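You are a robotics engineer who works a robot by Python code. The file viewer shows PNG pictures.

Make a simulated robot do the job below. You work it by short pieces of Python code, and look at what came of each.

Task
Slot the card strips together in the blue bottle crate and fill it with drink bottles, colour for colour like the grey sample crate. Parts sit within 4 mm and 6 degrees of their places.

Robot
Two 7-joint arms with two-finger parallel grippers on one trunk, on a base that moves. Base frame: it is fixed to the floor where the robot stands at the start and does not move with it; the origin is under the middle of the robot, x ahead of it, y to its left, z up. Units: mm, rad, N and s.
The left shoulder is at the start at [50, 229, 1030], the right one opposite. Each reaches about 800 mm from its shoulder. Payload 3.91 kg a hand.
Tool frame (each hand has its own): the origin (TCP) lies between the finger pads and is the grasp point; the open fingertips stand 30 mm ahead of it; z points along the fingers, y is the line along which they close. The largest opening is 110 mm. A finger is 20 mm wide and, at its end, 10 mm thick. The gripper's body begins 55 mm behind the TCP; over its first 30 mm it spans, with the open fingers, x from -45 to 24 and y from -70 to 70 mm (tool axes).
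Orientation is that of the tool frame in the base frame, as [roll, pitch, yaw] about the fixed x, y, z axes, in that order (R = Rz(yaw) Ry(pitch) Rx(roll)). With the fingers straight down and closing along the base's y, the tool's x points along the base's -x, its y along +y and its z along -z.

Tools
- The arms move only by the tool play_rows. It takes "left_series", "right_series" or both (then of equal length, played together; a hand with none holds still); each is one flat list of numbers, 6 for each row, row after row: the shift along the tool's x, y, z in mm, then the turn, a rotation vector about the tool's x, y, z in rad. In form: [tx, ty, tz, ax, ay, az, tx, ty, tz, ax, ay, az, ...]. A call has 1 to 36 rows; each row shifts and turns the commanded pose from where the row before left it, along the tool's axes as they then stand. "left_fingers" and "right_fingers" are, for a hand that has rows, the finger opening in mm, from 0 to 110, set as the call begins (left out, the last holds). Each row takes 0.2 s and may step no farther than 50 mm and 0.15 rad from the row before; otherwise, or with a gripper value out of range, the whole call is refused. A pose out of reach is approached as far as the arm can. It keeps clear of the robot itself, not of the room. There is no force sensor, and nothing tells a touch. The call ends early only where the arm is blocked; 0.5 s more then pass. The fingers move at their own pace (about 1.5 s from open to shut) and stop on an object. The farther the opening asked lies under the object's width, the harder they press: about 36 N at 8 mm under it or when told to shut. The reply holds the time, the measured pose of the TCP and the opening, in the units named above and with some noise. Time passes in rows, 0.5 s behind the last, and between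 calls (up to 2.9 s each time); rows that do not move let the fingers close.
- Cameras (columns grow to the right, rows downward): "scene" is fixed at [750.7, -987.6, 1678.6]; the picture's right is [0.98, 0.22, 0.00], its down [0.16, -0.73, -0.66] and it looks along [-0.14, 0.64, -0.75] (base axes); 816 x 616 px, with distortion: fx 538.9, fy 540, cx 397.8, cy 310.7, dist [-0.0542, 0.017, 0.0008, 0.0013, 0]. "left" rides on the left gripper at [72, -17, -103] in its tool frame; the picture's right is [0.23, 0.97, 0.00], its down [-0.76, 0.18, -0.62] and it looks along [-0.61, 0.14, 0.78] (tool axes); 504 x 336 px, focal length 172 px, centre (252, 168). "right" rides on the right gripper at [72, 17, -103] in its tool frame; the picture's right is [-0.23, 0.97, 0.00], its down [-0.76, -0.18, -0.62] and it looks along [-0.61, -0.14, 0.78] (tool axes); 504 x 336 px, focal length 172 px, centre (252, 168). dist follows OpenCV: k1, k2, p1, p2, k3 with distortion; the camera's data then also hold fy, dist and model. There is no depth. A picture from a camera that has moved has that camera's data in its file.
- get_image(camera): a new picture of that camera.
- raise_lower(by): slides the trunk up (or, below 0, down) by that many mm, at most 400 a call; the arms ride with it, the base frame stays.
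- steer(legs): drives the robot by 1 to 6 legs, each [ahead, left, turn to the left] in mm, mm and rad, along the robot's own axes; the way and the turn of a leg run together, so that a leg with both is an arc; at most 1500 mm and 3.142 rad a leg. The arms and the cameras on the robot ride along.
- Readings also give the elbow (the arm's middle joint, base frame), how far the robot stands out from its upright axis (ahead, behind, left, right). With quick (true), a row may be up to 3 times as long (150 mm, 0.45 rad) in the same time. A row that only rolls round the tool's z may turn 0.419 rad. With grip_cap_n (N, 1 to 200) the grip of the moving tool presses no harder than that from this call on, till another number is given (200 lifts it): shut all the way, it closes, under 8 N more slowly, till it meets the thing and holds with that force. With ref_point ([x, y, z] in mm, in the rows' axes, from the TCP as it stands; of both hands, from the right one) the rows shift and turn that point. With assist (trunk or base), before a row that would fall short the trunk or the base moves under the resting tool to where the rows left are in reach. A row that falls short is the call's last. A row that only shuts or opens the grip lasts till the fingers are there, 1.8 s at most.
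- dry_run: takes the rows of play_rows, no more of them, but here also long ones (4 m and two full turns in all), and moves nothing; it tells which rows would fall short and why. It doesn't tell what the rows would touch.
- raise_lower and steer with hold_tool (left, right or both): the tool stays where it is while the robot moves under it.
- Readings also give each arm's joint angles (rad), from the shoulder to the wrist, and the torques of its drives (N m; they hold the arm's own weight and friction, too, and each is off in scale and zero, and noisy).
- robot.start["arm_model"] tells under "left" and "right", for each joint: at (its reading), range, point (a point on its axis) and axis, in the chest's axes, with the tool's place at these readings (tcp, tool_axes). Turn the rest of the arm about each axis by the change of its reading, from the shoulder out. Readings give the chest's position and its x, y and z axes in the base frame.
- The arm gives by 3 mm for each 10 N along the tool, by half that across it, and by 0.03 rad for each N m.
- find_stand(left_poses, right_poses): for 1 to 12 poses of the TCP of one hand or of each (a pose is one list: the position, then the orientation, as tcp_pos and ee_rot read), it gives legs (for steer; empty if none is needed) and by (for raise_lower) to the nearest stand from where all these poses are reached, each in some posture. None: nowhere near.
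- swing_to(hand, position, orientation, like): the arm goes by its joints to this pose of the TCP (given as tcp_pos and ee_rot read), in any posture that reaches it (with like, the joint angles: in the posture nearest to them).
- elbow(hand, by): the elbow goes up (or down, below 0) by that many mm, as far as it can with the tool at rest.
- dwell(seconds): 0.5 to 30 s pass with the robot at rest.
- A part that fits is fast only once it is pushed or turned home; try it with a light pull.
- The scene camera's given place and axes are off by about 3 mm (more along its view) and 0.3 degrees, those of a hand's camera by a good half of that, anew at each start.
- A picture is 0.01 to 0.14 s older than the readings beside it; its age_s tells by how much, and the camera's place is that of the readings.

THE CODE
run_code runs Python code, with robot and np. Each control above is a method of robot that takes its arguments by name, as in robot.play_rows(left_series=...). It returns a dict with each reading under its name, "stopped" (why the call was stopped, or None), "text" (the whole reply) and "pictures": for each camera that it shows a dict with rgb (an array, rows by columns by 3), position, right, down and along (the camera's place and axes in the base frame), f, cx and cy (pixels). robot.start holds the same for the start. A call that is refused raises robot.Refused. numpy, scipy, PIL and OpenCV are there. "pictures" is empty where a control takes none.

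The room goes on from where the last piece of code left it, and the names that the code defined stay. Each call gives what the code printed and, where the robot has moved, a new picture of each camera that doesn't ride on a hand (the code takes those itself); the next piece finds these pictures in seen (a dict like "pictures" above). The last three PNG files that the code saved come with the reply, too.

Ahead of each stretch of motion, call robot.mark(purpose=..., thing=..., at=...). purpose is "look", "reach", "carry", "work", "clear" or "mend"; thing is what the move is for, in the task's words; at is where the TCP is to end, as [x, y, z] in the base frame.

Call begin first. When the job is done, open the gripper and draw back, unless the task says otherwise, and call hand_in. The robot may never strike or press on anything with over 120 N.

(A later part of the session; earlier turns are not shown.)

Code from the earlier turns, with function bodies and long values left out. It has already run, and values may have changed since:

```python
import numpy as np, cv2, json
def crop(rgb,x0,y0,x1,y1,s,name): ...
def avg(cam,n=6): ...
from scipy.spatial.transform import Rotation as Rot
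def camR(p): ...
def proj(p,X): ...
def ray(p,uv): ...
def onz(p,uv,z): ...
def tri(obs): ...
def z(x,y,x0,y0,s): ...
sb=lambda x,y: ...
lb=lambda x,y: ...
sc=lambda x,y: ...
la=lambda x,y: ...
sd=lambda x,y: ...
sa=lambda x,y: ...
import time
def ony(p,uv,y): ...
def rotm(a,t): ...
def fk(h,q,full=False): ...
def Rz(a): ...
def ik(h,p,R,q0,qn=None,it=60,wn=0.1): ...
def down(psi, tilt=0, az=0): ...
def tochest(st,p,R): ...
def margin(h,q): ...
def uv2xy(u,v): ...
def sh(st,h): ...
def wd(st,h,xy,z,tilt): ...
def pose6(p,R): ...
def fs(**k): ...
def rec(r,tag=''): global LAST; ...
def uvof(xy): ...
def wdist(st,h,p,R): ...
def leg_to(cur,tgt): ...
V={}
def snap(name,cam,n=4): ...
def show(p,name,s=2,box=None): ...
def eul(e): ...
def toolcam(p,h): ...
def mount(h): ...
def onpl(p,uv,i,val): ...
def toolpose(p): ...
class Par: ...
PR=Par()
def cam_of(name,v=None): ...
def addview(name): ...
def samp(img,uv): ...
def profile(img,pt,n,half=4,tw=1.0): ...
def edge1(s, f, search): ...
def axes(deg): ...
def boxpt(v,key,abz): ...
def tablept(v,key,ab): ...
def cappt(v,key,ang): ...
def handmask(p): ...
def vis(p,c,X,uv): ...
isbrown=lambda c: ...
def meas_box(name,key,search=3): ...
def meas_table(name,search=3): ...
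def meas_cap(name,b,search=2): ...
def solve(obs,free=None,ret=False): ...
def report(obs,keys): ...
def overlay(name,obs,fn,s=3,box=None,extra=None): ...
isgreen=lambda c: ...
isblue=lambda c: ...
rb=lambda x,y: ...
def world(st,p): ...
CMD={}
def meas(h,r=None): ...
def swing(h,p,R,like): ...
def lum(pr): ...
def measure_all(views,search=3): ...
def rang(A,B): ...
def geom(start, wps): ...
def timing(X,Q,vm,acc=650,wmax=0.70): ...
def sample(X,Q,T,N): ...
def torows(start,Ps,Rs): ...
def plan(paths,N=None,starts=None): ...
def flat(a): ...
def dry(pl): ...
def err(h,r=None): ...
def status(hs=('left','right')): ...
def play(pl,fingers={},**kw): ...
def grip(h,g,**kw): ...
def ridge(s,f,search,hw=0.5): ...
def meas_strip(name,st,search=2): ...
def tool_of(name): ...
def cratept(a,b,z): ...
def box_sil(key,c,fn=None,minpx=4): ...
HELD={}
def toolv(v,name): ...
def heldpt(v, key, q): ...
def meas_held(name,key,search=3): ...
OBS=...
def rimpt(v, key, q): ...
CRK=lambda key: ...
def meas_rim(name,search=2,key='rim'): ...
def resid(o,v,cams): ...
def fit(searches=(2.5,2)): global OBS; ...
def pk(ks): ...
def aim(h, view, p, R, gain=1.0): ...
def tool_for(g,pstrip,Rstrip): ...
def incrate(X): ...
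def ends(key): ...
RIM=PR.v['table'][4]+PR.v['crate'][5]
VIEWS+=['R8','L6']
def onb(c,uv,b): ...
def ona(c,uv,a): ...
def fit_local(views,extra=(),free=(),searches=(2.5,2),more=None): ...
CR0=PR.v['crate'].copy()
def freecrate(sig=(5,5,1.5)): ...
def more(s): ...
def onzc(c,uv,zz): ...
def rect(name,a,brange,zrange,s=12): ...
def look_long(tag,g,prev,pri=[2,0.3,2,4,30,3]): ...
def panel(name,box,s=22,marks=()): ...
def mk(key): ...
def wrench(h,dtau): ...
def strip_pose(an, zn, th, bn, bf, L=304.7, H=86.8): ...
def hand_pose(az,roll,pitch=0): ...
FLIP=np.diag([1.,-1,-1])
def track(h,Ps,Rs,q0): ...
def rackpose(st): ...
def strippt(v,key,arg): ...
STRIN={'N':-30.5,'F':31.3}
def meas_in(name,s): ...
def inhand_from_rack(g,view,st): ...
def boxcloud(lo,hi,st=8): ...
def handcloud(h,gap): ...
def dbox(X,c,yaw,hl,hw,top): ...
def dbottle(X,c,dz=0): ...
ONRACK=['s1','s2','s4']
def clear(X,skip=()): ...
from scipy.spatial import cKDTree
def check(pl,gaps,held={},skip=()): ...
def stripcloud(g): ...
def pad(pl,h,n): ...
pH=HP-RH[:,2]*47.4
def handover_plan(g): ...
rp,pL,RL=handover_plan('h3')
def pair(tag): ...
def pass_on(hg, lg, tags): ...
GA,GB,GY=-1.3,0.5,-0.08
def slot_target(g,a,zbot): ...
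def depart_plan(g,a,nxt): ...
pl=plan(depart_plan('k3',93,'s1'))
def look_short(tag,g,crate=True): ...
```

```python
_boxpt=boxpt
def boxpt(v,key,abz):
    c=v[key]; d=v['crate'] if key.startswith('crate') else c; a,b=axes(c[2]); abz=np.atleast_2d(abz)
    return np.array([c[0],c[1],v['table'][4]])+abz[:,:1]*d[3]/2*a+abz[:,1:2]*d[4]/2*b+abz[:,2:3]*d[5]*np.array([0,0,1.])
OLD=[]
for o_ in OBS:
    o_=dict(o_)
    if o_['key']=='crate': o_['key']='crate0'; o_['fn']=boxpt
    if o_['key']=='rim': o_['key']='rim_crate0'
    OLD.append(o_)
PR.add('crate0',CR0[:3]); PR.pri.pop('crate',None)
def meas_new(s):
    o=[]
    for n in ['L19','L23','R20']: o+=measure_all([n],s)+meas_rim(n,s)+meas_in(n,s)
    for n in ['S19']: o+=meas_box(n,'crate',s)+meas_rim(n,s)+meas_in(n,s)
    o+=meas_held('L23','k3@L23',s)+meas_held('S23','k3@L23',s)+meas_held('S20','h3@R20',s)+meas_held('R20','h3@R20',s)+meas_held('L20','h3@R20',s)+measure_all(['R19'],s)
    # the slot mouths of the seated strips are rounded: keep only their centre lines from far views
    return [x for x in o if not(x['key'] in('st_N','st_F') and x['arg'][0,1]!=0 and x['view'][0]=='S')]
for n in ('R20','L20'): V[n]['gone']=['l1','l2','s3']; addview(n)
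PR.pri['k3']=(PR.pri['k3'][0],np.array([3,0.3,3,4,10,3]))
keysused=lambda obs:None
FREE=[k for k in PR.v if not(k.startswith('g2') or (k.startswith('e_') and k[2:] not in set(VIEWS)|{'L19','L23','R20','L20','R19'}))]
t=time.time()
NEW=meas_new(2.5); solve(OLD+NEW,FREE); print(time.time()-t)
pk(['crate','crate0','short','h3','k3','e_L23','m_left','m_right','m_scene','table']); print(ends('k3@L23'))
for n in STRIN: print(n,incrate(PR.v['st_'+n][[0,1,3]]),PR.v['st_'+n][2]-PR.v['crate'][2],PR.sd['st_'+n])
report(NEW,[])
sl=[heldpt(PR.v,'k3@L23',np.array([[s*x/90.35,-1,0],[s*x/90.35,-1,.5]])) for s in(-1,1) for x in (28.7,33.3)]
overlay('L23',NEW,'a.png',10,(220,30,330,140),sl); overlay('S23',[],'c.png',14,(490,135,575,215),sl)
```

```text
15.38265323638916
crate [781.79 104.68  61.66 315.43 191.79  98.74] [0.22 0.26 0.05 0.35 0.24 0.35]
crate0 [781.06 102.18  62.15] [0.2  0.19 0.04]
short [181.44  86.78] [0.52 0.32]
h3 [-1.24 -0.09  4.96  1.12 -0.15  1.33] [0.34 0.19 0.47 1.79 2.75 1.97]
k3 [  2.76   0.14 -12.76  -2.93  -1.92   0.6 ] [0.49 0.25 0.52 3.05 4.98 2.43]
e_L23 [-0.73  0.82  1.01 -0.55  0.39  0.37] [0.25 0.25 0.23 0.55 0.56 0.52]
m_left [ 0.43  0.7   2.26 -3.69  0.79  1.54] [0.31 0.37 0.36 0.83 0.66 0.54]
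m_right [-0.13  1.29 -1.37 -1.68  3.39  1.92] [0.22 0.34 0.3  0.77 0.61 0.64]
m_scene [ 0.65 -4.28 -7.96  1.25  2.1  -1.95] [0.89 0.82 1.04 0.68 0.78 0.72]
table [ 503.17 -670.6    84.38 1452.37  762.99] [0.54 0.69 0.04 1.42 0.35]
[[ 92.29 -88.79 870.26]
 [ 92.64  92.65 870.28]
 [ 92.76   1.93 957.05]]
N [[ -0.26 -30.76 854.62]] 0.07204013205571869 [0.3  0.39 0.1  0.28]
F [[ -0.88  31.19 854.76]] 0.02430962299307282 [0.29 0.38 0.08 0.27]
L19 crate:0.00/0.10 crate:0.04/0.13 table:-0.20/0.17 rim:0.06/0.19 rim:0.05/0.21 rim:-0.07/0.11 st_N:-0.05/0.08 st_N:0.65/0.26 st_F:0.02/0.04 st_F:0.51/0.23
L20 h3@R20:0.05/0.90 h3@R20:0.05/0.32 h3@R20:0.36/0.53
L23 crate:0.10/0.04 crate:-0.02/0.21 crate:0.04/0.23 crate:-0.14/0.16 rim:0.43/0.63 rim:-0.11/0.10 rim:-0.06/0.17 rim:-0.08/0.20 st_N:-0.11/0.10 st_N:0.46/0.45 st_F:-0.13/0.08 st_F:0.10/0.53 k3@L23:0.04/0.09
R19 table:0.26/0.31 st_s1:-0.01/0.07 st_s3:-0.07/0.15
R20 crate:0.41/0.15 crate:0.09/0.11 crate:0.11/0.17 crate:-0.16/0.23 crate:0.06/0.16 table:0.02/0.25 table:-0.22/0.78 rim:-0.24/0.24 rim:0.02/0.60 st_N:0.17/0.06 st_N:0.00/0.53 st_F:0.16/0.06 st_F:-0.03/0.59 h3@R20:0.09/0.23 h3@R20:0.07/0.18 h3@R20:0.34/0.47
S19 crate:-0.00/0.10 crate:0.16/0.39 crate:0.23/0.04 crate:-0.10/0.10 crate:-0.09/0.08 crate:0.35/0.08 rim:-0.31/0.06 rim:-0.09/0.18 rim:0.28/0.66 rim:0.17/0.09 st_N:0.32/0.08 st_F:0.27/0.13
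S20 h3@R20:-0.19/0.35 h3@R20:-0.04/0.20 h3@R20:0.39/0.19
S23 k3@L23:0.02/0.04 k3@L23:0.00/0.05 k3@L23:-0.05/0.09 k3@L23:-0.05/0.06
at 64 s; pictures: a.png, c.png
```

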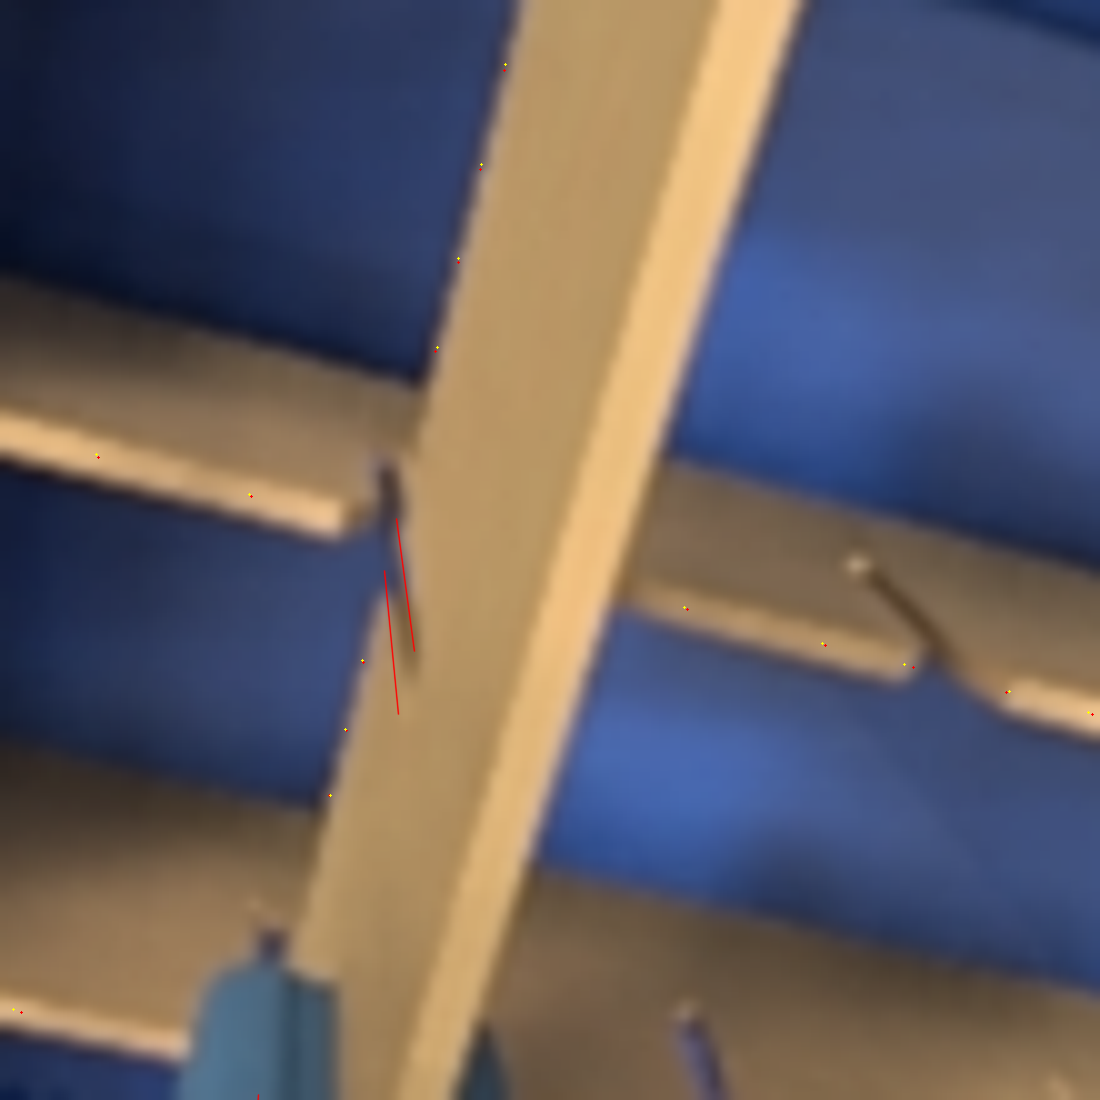

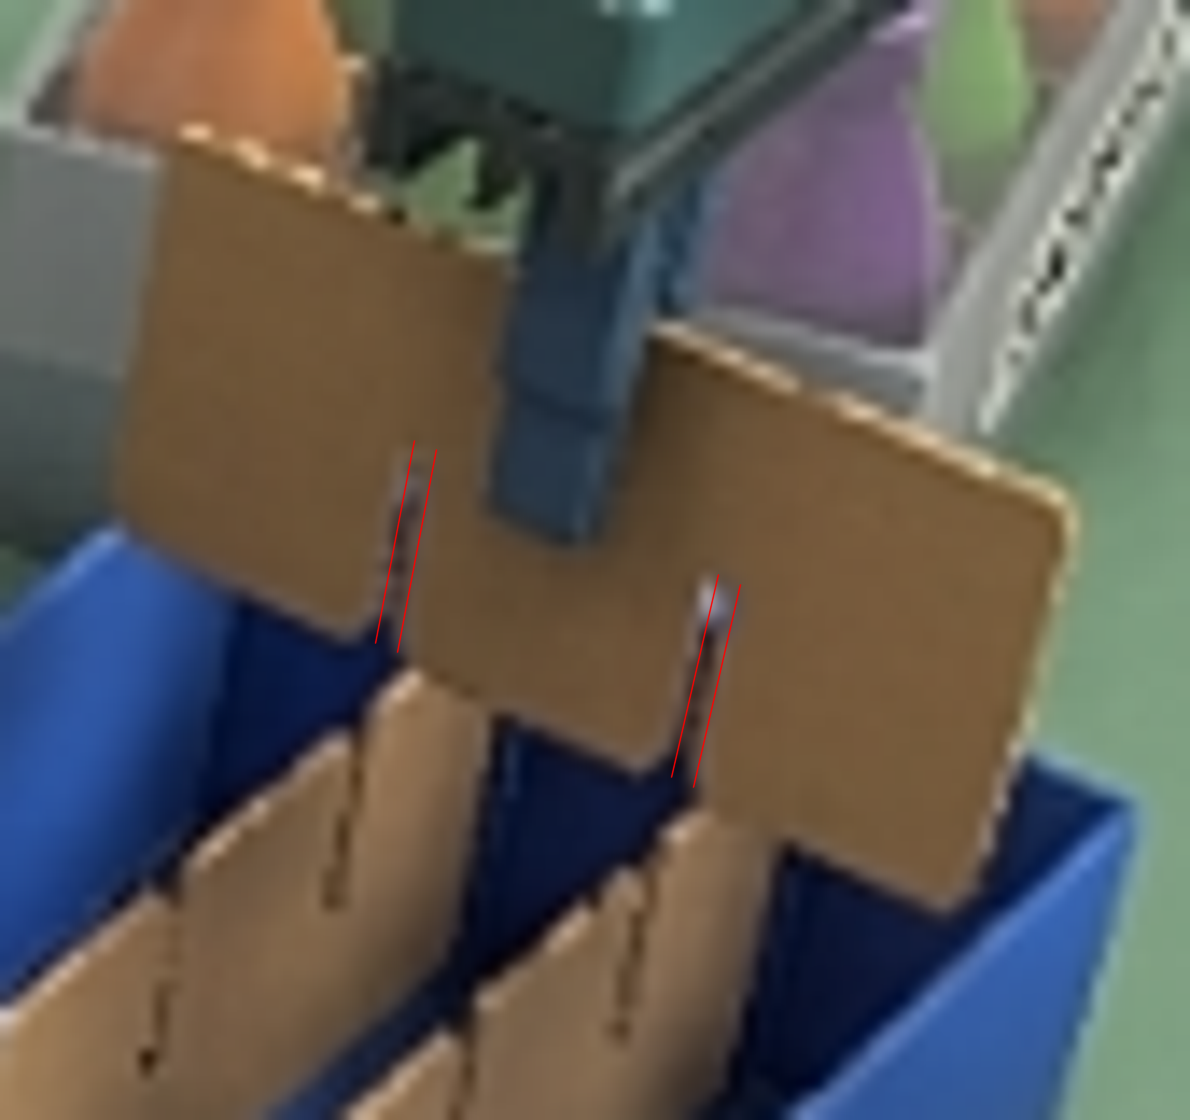

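```python
GA,GB,GY=-0.6,0.2,0.04
PR.v['k3'][0]=2.3
V['R23']['gone']=['l1','l2','s3','crate']
o=fit_local(['R23']); inhand_from_rack('h1','R23','s1')
def hold(h,N): return (np.repeat(CMD[h][0][None],N,0),np.repeat(CMD[h][1][None],N,0))
p,R=aim('left','L23',*slot_target('k3',93,RIM+2)); print(p-CMD['left'][0])
pl=plan({'left':[dict(p=p,R=R,v=18),dict(p=p+[0,0,-24],v=35)]}); pl['right']=hold('right',len(pl['left'][0]))
play(pl,{'right':0}); status()
def again(g,prev): HELD[g]=HELD[prev]; PR.add(g,PR.v[prev].copy(),[1,0.3,1,4,20,3])
again('k3b','k3'); ONRACK.remove('s1')
o=look_short('24','k3b',False)
```

```text
in tool [ 1.92 -1.04  4.7 ]
[-1.26  0.32 -5.91]
left tcp [822.8 186.4 915.2] err [-0.69  0.53  0.72] [-3.31  4.43  2.43] gap 2.3 q [ 1.63  0.14 -2.11  0.96 -1.19  1.18  0.11]
right tcp [ 683.8 -360.3  858.6] err [ 0.2  -1.38  0.6 ] [-0.08 -1.59  2.14] gap 1.9 q [ 0.81  1.38 -1.2   1.76 -1.79  1.22 -1.  ]
t 65.2 chest z 1201.7 stopped None
k3b [  2.87   0.59 -13.33   2.78   4.26   3.28] [0.37 0.15 0.32 1.72 4.88 2.06]
[[ 91.82 -89.82 841.1 ]
 [ 91.53  91.61 842.25]
 [ 91.57   0.35 928.45]]
L24 crate:-0.10/0.12 k3b@L24:-0.10/0.14 k3b@L24:-0.10/0.07 rim:0.08/0.47 rim:-0.11/0.13 rim:-0.07/0.18 st_N:-0.04/0.06 st_N:0.00/0.18 st_F:-0.05/0.10 st_F:0.02/0.52
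S24 k3b@L24:0.02/0.18 k3b@L24:0.05/0.52 k3b@L24:-0.02/0.18 k3b@L24:-0.10/0.12 crate:0.00/0.10 crate:0.06/0.31 crate:0.23/0.06 crate:-0.14/0.20 crate:0.32/0.07 rim:-0.33/0.05 rim:0.15/0.09
[17.09, 0.73, 4.34, -1.84, -0.05, -0.17, 0.03]
at 65 s; pictures: scene, a.png, c.png
```

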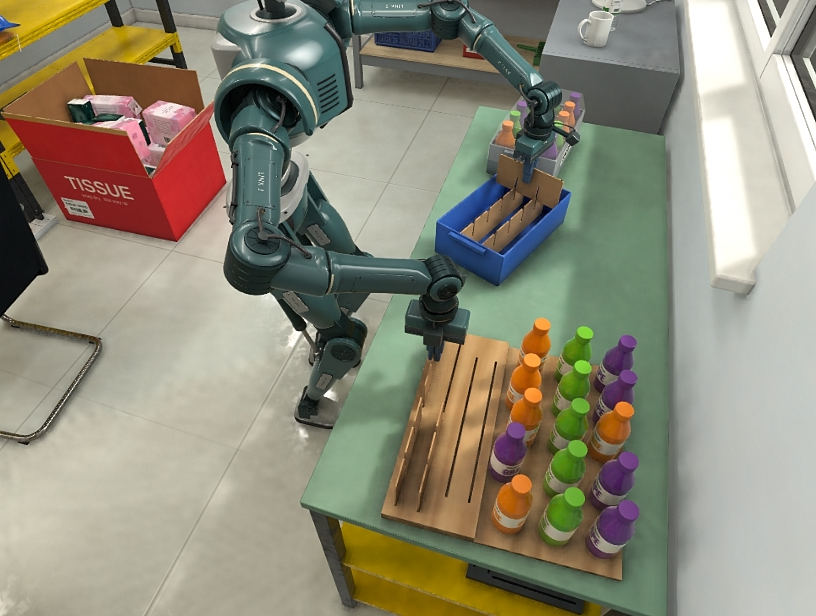

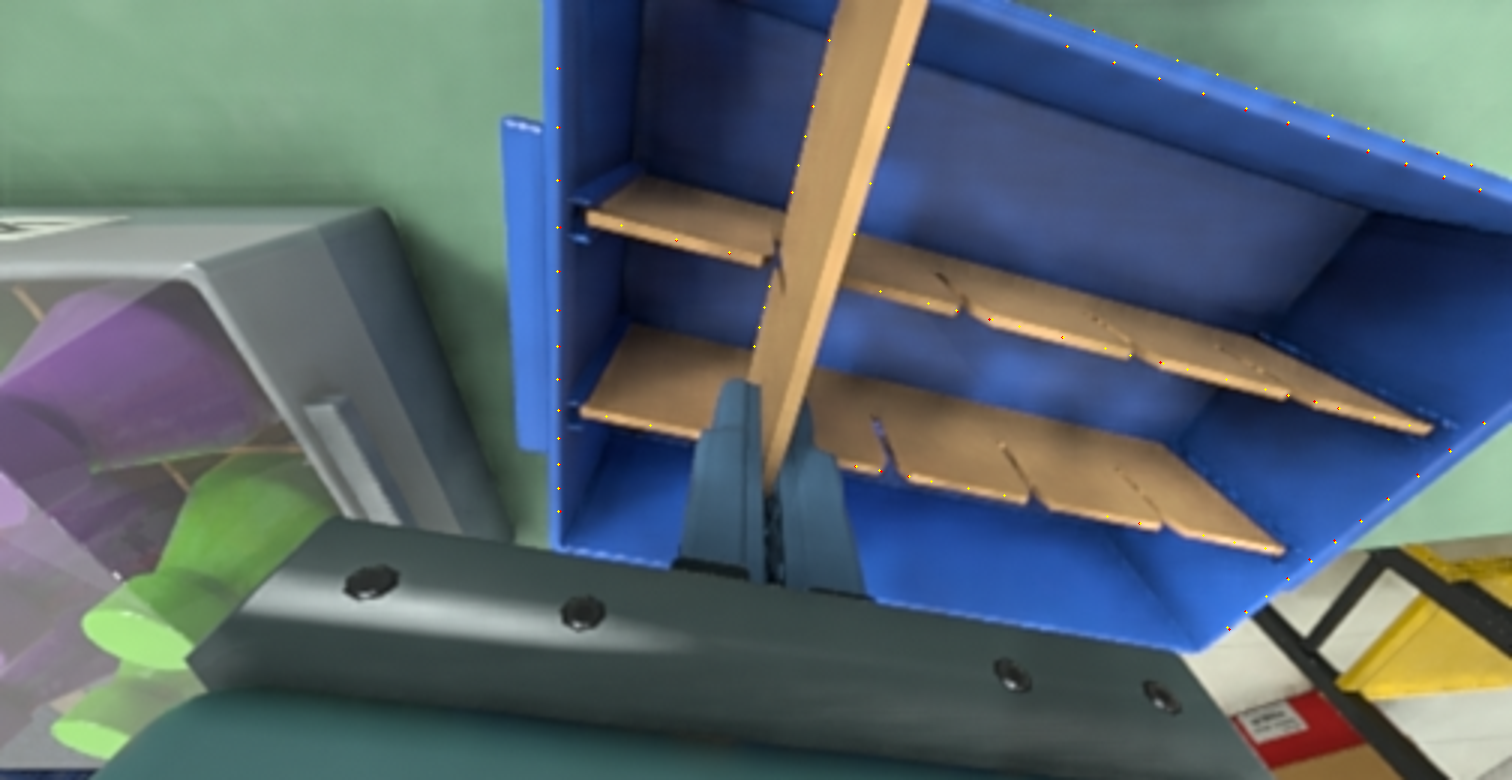

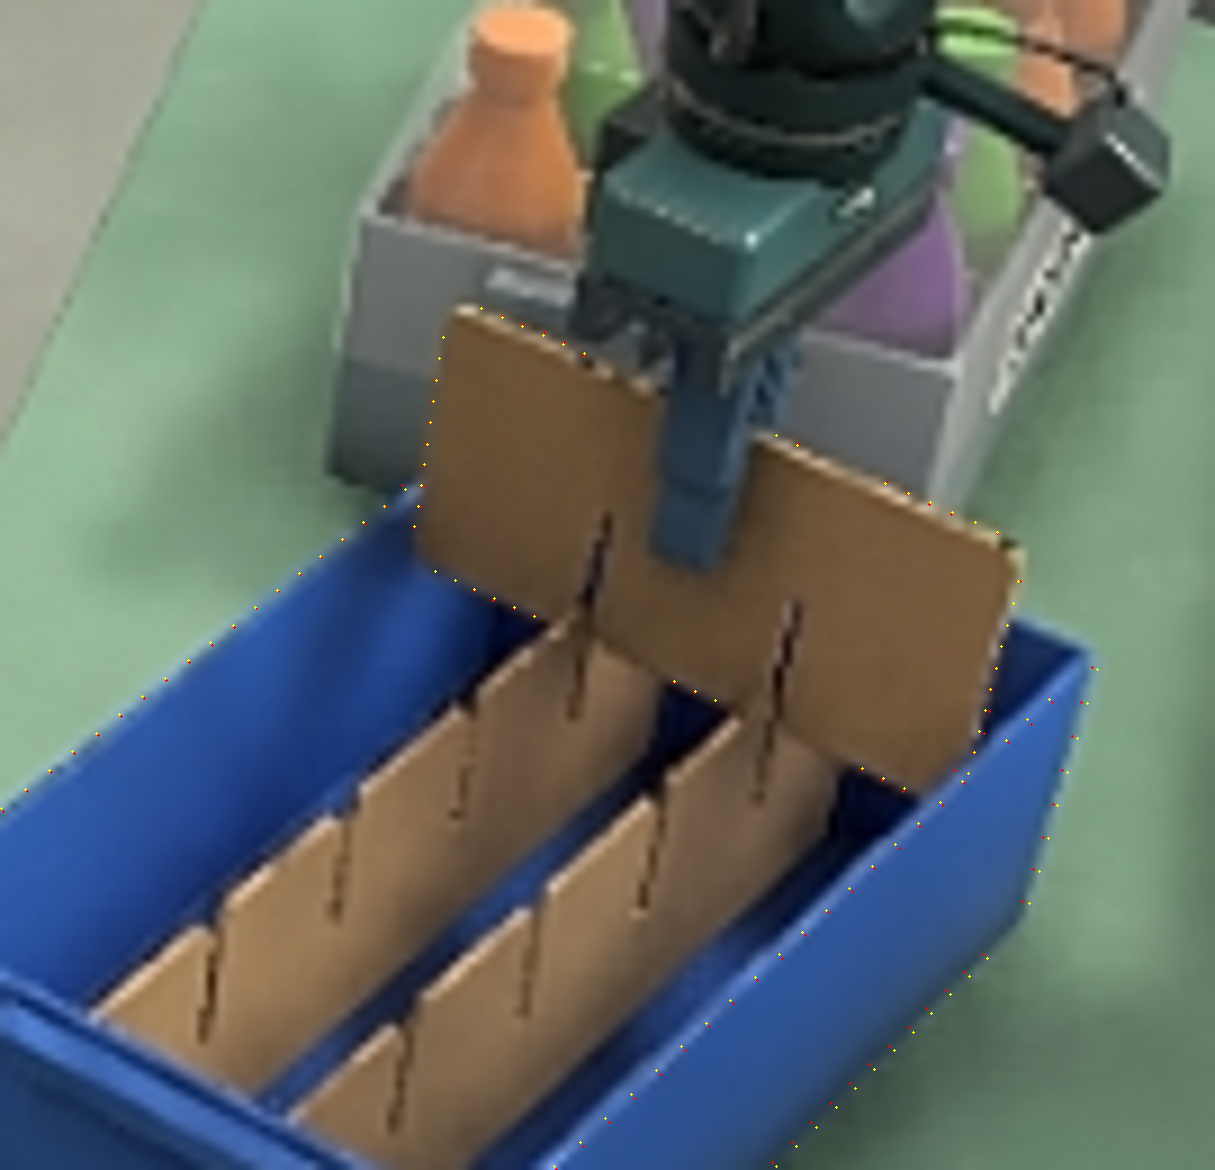

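```python
A_,B_=axes(PR.v['crate'][2])
def zerr(h,view): return tool_of(view)[0][2]-CMD[h][0][2]
p=CMD['left'][0]+0.4*A_-0.3*B_
play(plan({'left':[dict(p=p+[0,0,-22],v=60),dict(p=p+[0,0,-42],v=35)]})); status(['left']); print(LAST['left_joint torques'])
again('k3c','k3b'); o=look_short('25','k3c',False)
e=ends('k3c@L25')
if zerr('left','L25')<2.5 and abs(e[:2,2].mean()-799.7)<3:
    dz=768.5-e[:2,2].mean(); p=CMD['left'][0]
    play(plan({'left':[dict(p=p+[0,0,dz+5],v=60),dict(p=p+[0,0,dz-4],v=25)]})); status(['left'])
    again('k3d','k3c'); o=look_short('26','k3d',False)
```

```text
left tcp [823.8 186.8 871.9] err [ 0.38  0.43 -0.58] [-3.21  2.1   2.43] gap 2.3 q [ 1.55  0.12 -2.13  0.89 -1.22  1.13  0.08]
t 66.6 chest z 1201.7 stopped None
[16.64, -0.66, 4.45, -2.08, 0.06, -0.1, -0.01]
k3c [  3.13   0.73 -13.33   3.56   5.27   2.22] [0.37 0.16 0.41 1.74 6.69 2.08]
[[ 92.37 -89.07 799.57]
 [ 92.28  92.36 801.23]
 [ 92.1    0.85 887.18]]
L25 crate:-0.01/0.07 k3c@L25:-0.01/0.10 k3c@L25:-0.04/0.17 rim:-0.19/0.21 rim:-0.07/0.13 rim:0.04/0.06 st_N:-0.06/0.08 st_N:-0.09/0.79 st_F:0.01/0.05 st_F:-0.26/0.54
S25 k3c@L25:-0.03/0.21 k3c@L25:0.21/0.66 k3c@L25:-0.08/0.39 crate:-0.00/0.10 crate:0.06/0.35 crate:0.23/0.04 crate:-0.17/0.21 crate:0.32/0.08 rim:-0.32/0.04 rim:0.14/0.16 rim:0.68/0.49 rim:0.17/0.12
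[16.64, -0.66, 4.45, -2.08, 0.06, -0.1, -0.01]
left tcp [823.5 186.7 840.9] err [0.08 0.33 4.33] [-4.25  2.66  2.42] gap 2.3 q [ 1.47  0.08 -2.13  0.8  -1.23  1.1   0.04]
t 67.8 chest z 1201.9 stopped None
k3d [  3.13   0.63 -14.46   5.63   1.57   1.34] [1.   0.18 0.48 1.67 6.83 2.43]
[[ 91.95 -89.75 768.51]
 [ 91.94  91.68 769.61]
 [ 91.61   0.44 855.84]]
L26 k3d@L26:-0.03/0.01 k3d@L26:-0.02/0.14 st_N:0.26/0.05 st_F:-0.03/0.06 st_F:-0.13/0.94
S26 k3d@L26:-0.08/0.12 crate:0.01/0.11 crate:0.06/0.30 crate:0.20/0.03 crate:-0.12/0.12 crate:0.31/0.07 rim:-0.29/0.05 rim:0.23/0.09 rim:0.17/0.58 rim:0.15/0.12
[12.88, -0.47, 2.26, -1.57, -0.16, -0.28, 0.07]
at 68 s; pictures: scene, a.png, c.png
```

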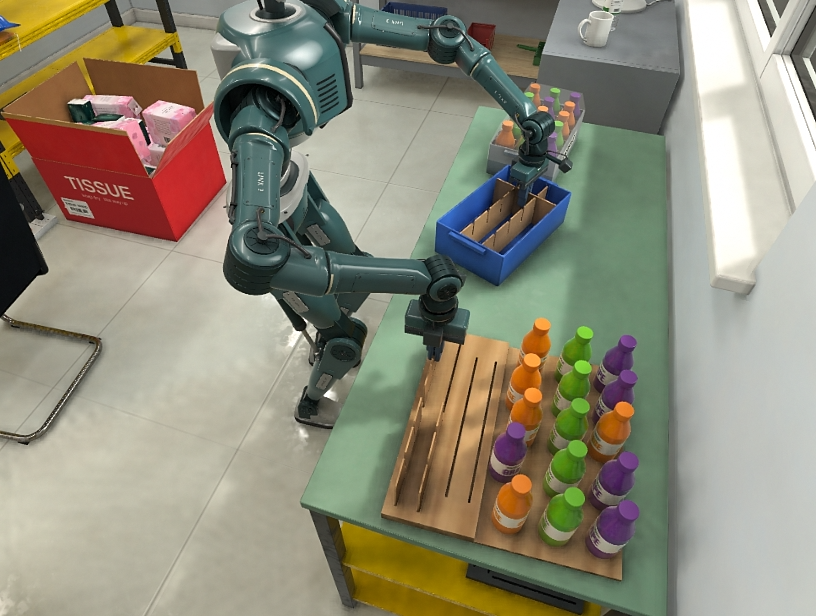

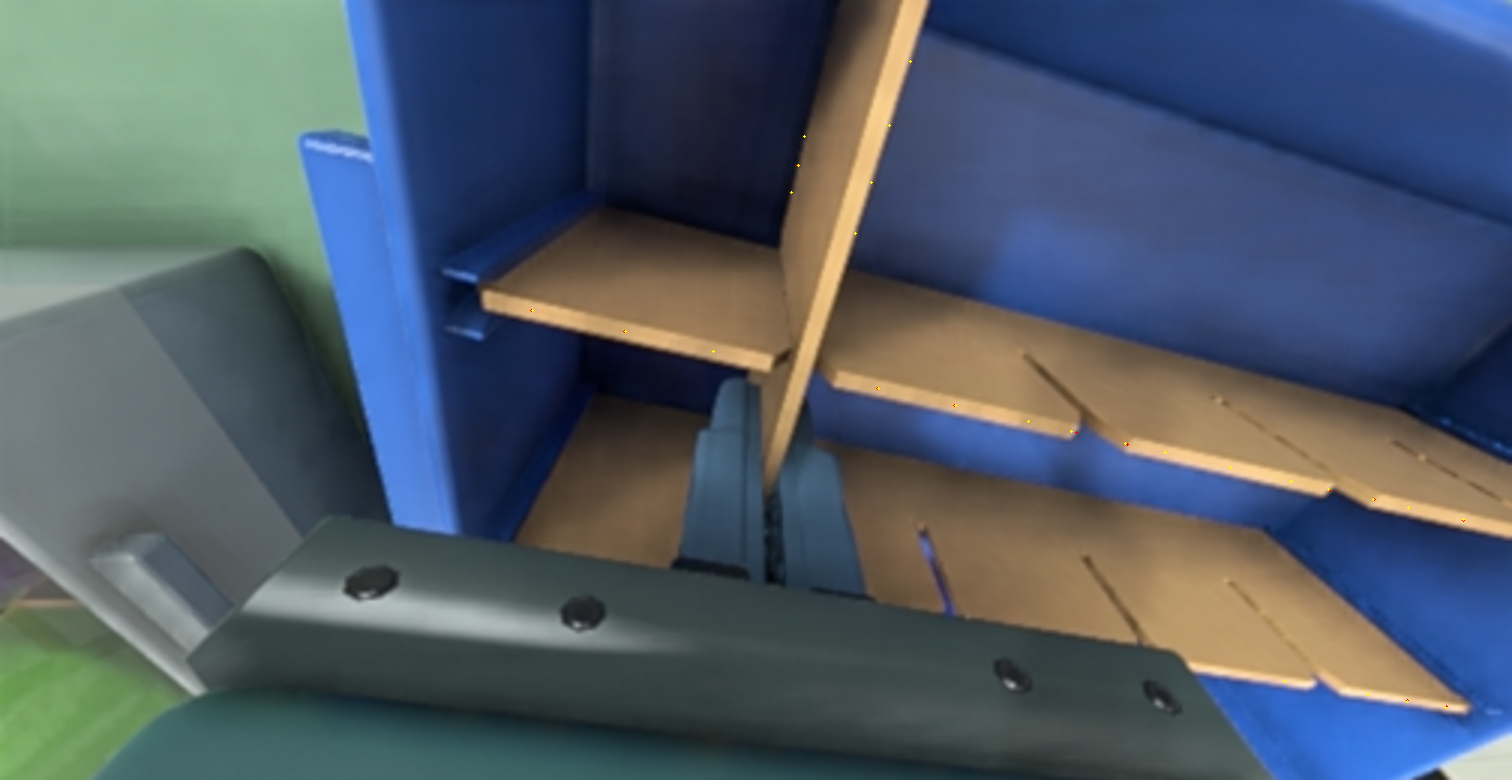

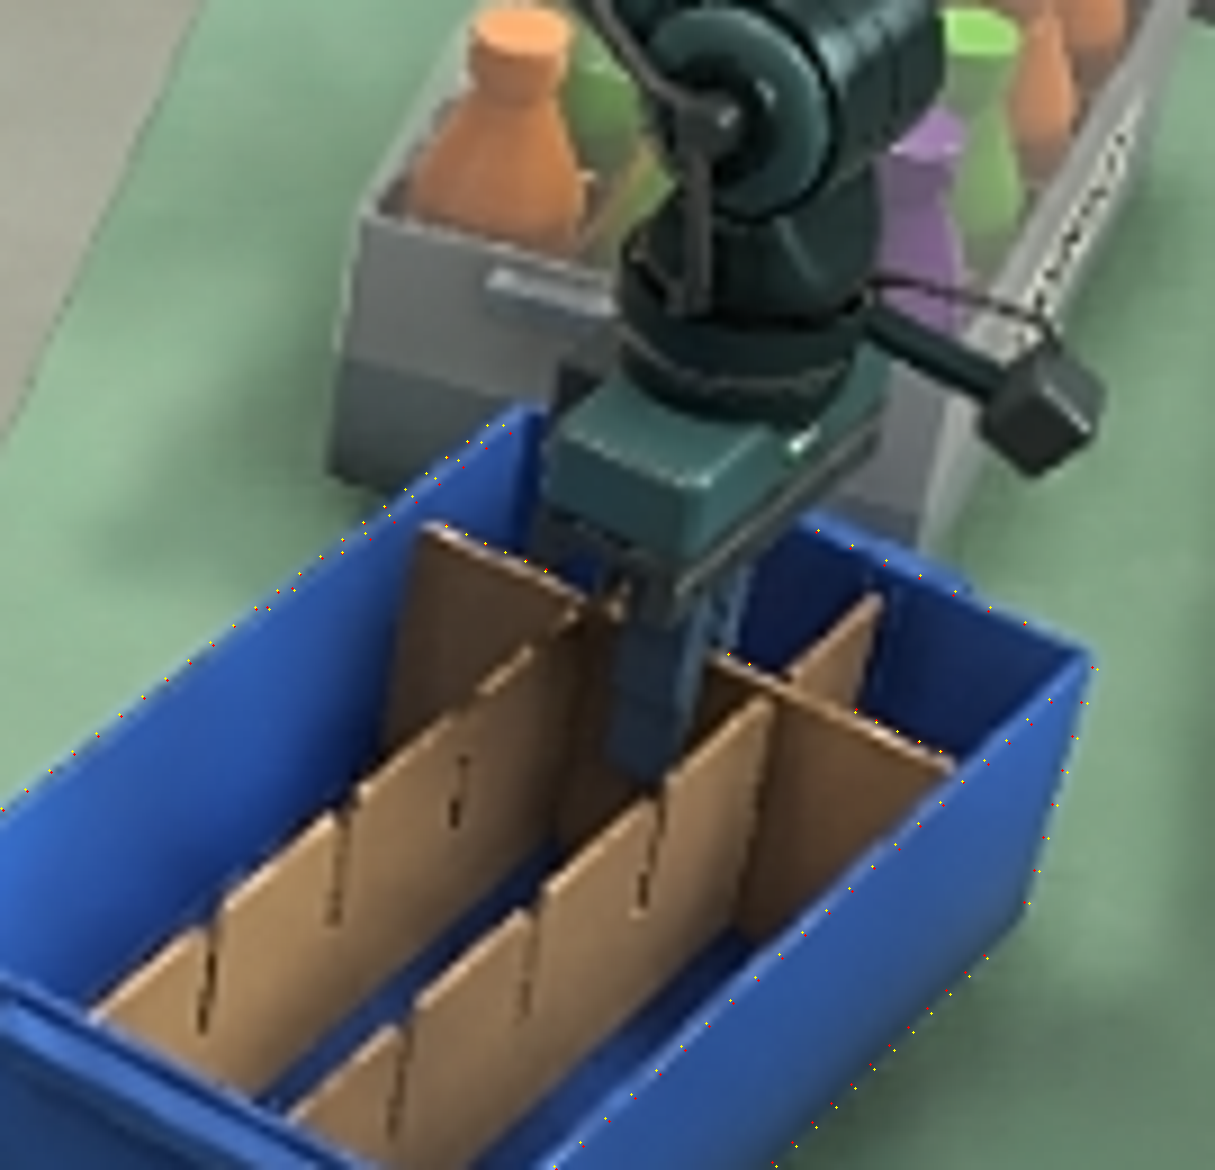

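```python
def meet_plan(g):
    rp,pL,RL=handover_plan(g); l0,Rl0=CMD['left']
    lp=[dict(p=l0+[0,0,105],R=Rl0,r=45),dict(p=pL-RL[:,2]*85,R=RL,r=25),dict(p=pL-RL[:,2]*50),dict(p=pL,v=120)]
    a=plan({'right':rp}); b=plan({'left':lp}); N=max(len(a['right'][0])+3,len(b['left'][0]))
    a=plan({'right':rp},N-3); pad(a,'right',3); a.update(plan({'left':lp},N)); return a,pL
pl,pL=meet_plan('h1'); print(dry(pl)); check(pl,{'left':30,'right':2},{'right':stripcloud('h1')})
def strip_vs_left(pl,g):
    print([round(cKDTree(handcloud('left',30)@Rl_.T+pl_).query(stripcloud(g)@Rr_.T+pr_)[0].min()) for pl_,Rl_,pr_,Rr_ in zip(*pl['left'],*pl['right'])])
strip_vs_left(pl,'h1')
```

```text
every row is in reach
0 lt:('crate', -45) rt:('rack', 57) ro:('rack', -4) hands:392
1 lt:('crate', -16) rt:('rack', 81) ro:('s2', 20) hands:391
2 lt:('crate', 24) rt:('s2', 112) ro:('s2', 20) hands:389
3 lt:('crate', 49) rt:('s2', 144) ro:('s2', 46) hands:373
4 lt:('crate', 56) rt:('s2', 164) ro:('s2', 67) hands:363
5 lt:('crate', 59) rt:('O2', 170) ro:('s2', 89) hands:356
6 lt:('crate', 62) rt:('O2', 169) ro:('rack', 104) hands:350
7 lt:('crate', 66) rt:('O2', 169) ro:('rack', 104) hands:348
8 lt:('crate', 69) rt:('O2', 169) ro:('rack', 107) hands:334
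9 lt:('crate', 73) rt:('O2', 170) ro:('rack', 112) hands:307
10 lt:('crate', 78) rt:('O2', 173) ro:('rack', 119) hands:280
11 lt:('crate', 83) rt:('O1', 173) ro:('rack', 129) hands:255
12 lt:('crate', 89) rt:('O1', 173) ro:('table', 136) hands:230
13 lt:('crate', 93) rt:('s2', 166) ro:('table', 146) hands:204
14 lt:('crate', 91) rt:('s2', 152) ro:('table', 157) hands:177
15 lt:('crate', 90) rt:('s2', 136) ro:('crate', 146) hands:147
16 lt:('crate', 88) rt:('s2', 131) ro:('crate', 136) hands:110
17 lt:('crate', 89) rt:('s2', 133) ro:('crate', 132) hands:72
18 lt:('crate', 89) rt:('s2', 133) ro:('crate', 132) hands:52
19 lt:('crate', 89) rt:('s2', 133) ro:('crate', 132) hands:32
20 lt:('crate', 89) rt:('s2', 133) ro:('crate', 132) hands:21
[414, 415, 412, 391, 364, 333, 295, 262, 231, 204, 180, 159, 141, 126, 110, 86, 50, 18, 15, 15, 15]
at 68 s; pictures: scene
```

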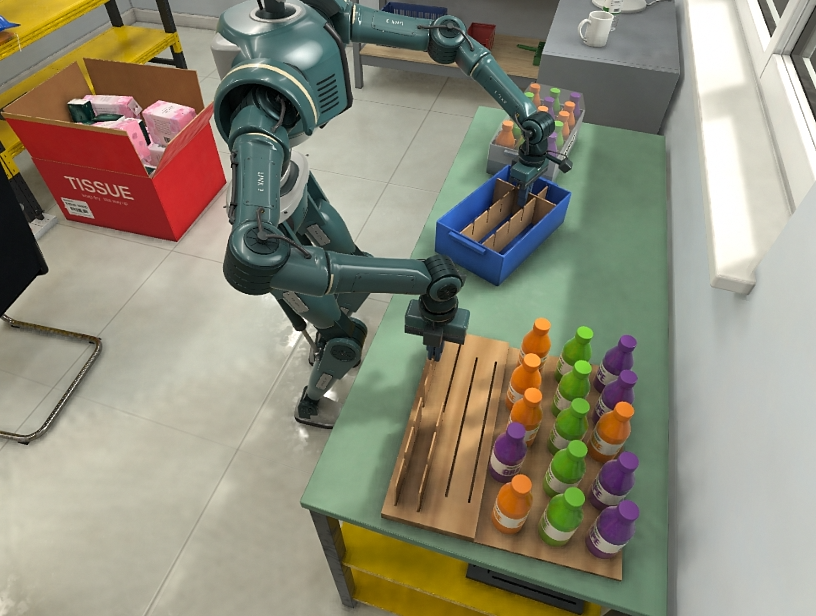

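```python
def meet_plan(g):
    rp,pL,RL=handover_plan(g); l0,Rl0=CMD['left']
    lp=[dict(p=l0+[0,0,105],R=Rl0,r=45),dict(p=pL-RL[:,2]*85,R=RL,r=25),dict(p=pL-RL[:,2]*50),dict(p=pL,v=120)]
    a=plan({'right':rp}); b=plan({'left':lp}); N=max(len(a['right'][0])+4,len(b['left'][0]))
    a=plan({'right':rp},N-4); pad(a,'right',4); a.update(plan({'left':lp},N)); return a,pL
pl,pL=meet_plan('h1')
robot.mark(purpose='clear',thing='short card strip',at=[824,186,940])
grip('left',30)
robot.mark(purpose='carry',thing='short card strip',at=[float(x) for x in pH])
play(pl); status(); pair('27')
tr,Rr=toolpose(V['R27']); tl,Rl_=toolpose(V['L27']); print('edge in left',Rl_.T@(tr+Rr@heldpt(PR.v,'h1@tool',[0,0,0])[0]-tl))
show(V['L27'],'b.png',3,(0,0,504,260)); show(V['S27'],'c.png',6,(390,130,590,290))
```

```text
left tcp [ 653.8 -102.5 1011.9] err [-0.22 -0.08  0.62] [ 1.46  3.87 -2.57] gap 30.1 q [ 0.95  0.21 -1.36  1.47 -0.6   0.64 -0.74]
right tcp [ 643.  -181.8 1010. ] err [1.6  0.14 0.  ] [1.47 0.84 0.83] gap 1.9 q [ 0.58  1.51 -1.2   1.91  0.16  0.97 -1.43]
t 73.3 chest z 1201.3 stopped None
edge in left [  2.09  -0.86 -11.4 ]
at 73 s; pictures: scene, b.png, c.png
```

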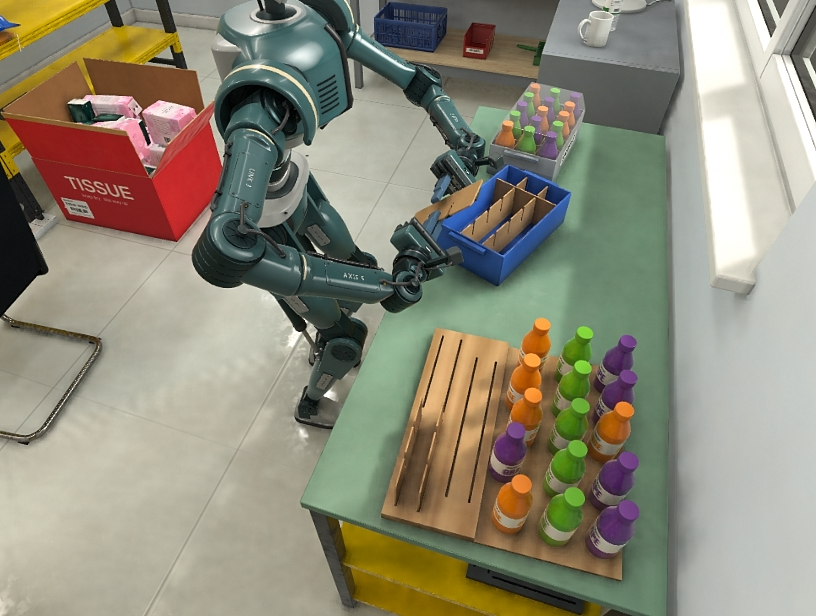

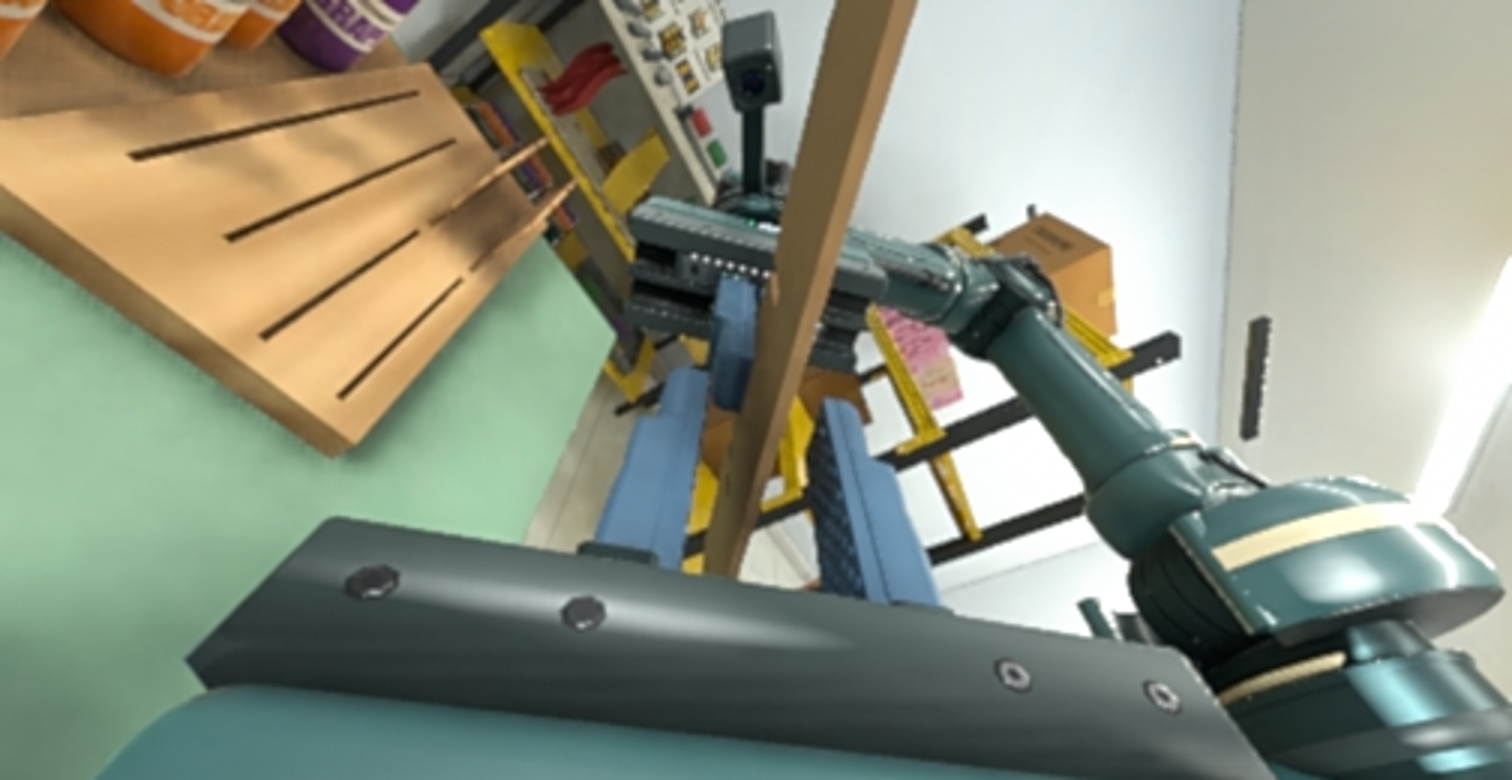

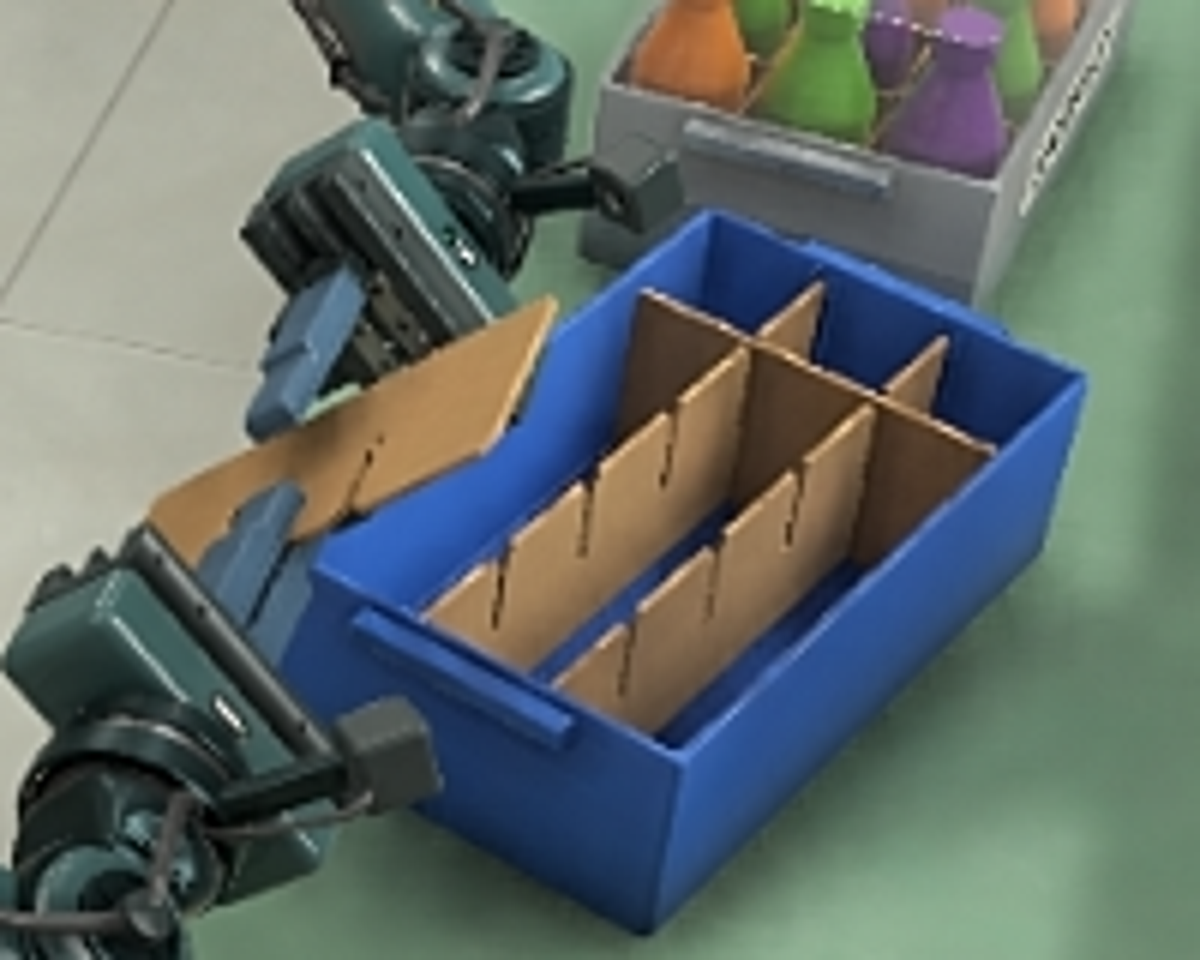

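```python
def meas_slots(name,key,search=2):
    p=V[name]; c=cam_of(name); A=[];U=[];N=[]; L=PR.v['short'][0]
    for s in (-1,1):
        for t in np.linspace(.16,.42,4):
            q=np.array([[s*31/(L/2),0,t],[s*31/(L/2),0,t+.02]]); uv,u2=proj(c,heldpt(PR.v,key,q)); d=u2-uv; n=np.array([d[1],-d[0]])/np.linalg.norm(d)
            ss,pr=profile(p['rgb'],uv,n,search+4); e,w=ridge(ss,-(pr[:,0]-pr[:,2]*.5),search,0.5)
            if e is not None: A.append(q[0]);U.append(uv+n*e);N.append(n)
    return [dict(view=name,fn=heldpt,key=key,arg=np.array(A),uv=np.array(U),n=np.array(N),sig=0.13*np.sqrt(len(A)))] if len(A)>=3 else []
def look_short(tag,g,crate=False,slots=False):
    pair(tag); Ln,Sn='L'+tag,'S'+tag
    fr=[g]
    if crate: freecrate(); fr+=['crate']
    more=lambda s: meas_box(Sn,'crate',s)+meas_rim(Sn,s)+meas_in(Ln,s)+(meas_slots(Sn,g+'@'+Ln,s) if slots else [])
    o=fit_local([Ln],[(n,g+'@'+Ln) for n in (Ln,Sn)],fr,(3,2),more); pk([g]+(['crate'] if crate else [])); print(ends(g+'@'+Ln)); report(o,[])
    print(LAST['left_joint torques'])
    overlay(Ln,o,'a.png',3,(0,0,504,260)); overlay(Sn,o,'c.png',8,(430,130,585,280))
    return o
def pass_on(hg,lg,tags):
    xs=[]
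    for tag in tags:
        tr,Rr=toolpose(V['R'+tag]); tl,Rl_=toolpose(V['L'+tag]); x=PR.v[hg]; Rs=Rr@Rot.from_rotvec(x[3:]/1000).as_matrix()
        edge=tr+Rr@x[:3]+Rs[:,2]*86.8; xs.append(np.r_[Rl_.T@(edge-tl),Rot.from_matrix(Rl_.T@Rs@FLIP).as_rotvec()*1000])
    print(np.array(xs)); x=np.mean(xs,0)
    HELD[lg]='short'; PR.add(lg,[x[0]+0.7,0.3,x[2]-1.2,2,x[4],1],[1.2,0.3,1.0,4,5,3])
def swap_and_go(hg,lg,tag0,tag,a,nxt):
    robot.mark(purpose='reach',thing='short card strip',at=[float(x) for x in CMD['left'][0]])
    grip('left',0); status(); pair(tag+'a'); pass_on(hg,lg,[tag0,tag+'a'])
    assert 1<LAST['left_finger_gap']<4
    robot.mark(purpose='carry',thing='short card strip',at=[float(x) for x in slot_target(lg,a,769)[0]])
    pl=plan(depart_plan(lg,a,nxt)); d=dry(pl); print(len(pl['left'][0]),d); assert d.startswith('every')
    grip('right',24)
    play(pl); status()
    return look_short(tag,lg,slots=True)
o=swap_and_go('h1','k1','27','28',31,'s4')
```

```text
left tcp [ 654.6 -102.4 1012.1] err [0.58 0.02 0.82] [ 3.67  3.56 -0.57] gap 2.2 q [ 0.95  0.21 -1.36  1.47 -0.6   0.64 -0.74]
right tcp [ 642.8 -181.7 1010.4] err [1.4  0.24 0.4 ] [2.34 1.73 3.5 ] gap 1.9 q [ 0.58  1.51 -1.2   1.91  0.16  0.97 -1.43]
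t 74.0 chest z 1201.3 stopped None
[[  2.09  -0.86 -11.42   4.21   1.85   4.  ]
 [ -0.71   0.87 -11.85   3.     2.28   3.51]]
18 every row is in reach
left tcp [793.4 132.5 942.2] err [-1.89  0.25 -0.1 ] [ 5.43  0.41 -2.01] gap 2.2 q [ 1.78  0.07 -2.22  1.12 -1.06  1.13  0.25]
right tcp [ 712.5 -559.3  857.9] err [-0.89  1.08 -0.1 ] [ 4.96 -0.87 -3.96] gap 23.4 q [ 0.74  1.32 -1.    1.02 -1.6   1.26 -1.75]
t 78.9 chest z 1201.5 stopped None
k1 [  0.98   0.87 -12.97   4.54   2.37   2.83] [0.34 0.14 0.33 1.63 3.57 2.07]
[[ 31.11 -92.15 868.8 ]
 [ 30.43  89.28 868.56]
 [ 30.18  -1.32 955.46]]
L28 crate:0.03/0.30 crate:-0.01/0.29 crate:-0.10/0.20 k1@L28:-0.05/0.10 k1@L28:-0.10/0.10 rim:0.12/0.13 rim:-0.18/0.19 rim:0.03/0.56 rim:-0.08/0.25 st_N:-0.11/0.08 st_N:0.19/0.86 st_F:-0.07/0.08 st_F:0.05/0.46
S28 k1@L28:-0.03/0.06 k1@L28:-0.09/0.29 k1@L28:0.03/0.25 k1@L28:-0.07/0.06 crate:-0.01/0.09 crate:-0.13/0.07 crate:0.19/0.04 crate:-0.01/0.10 crate:0.30/0.07 rim:-0.37/0.10 rim:0.12/0.10
[16.54, 0.57, 4.28, -2.27, 0.02, -0.04, 0.03]
at 79 s; pictures: scene, a.png, c.png
```

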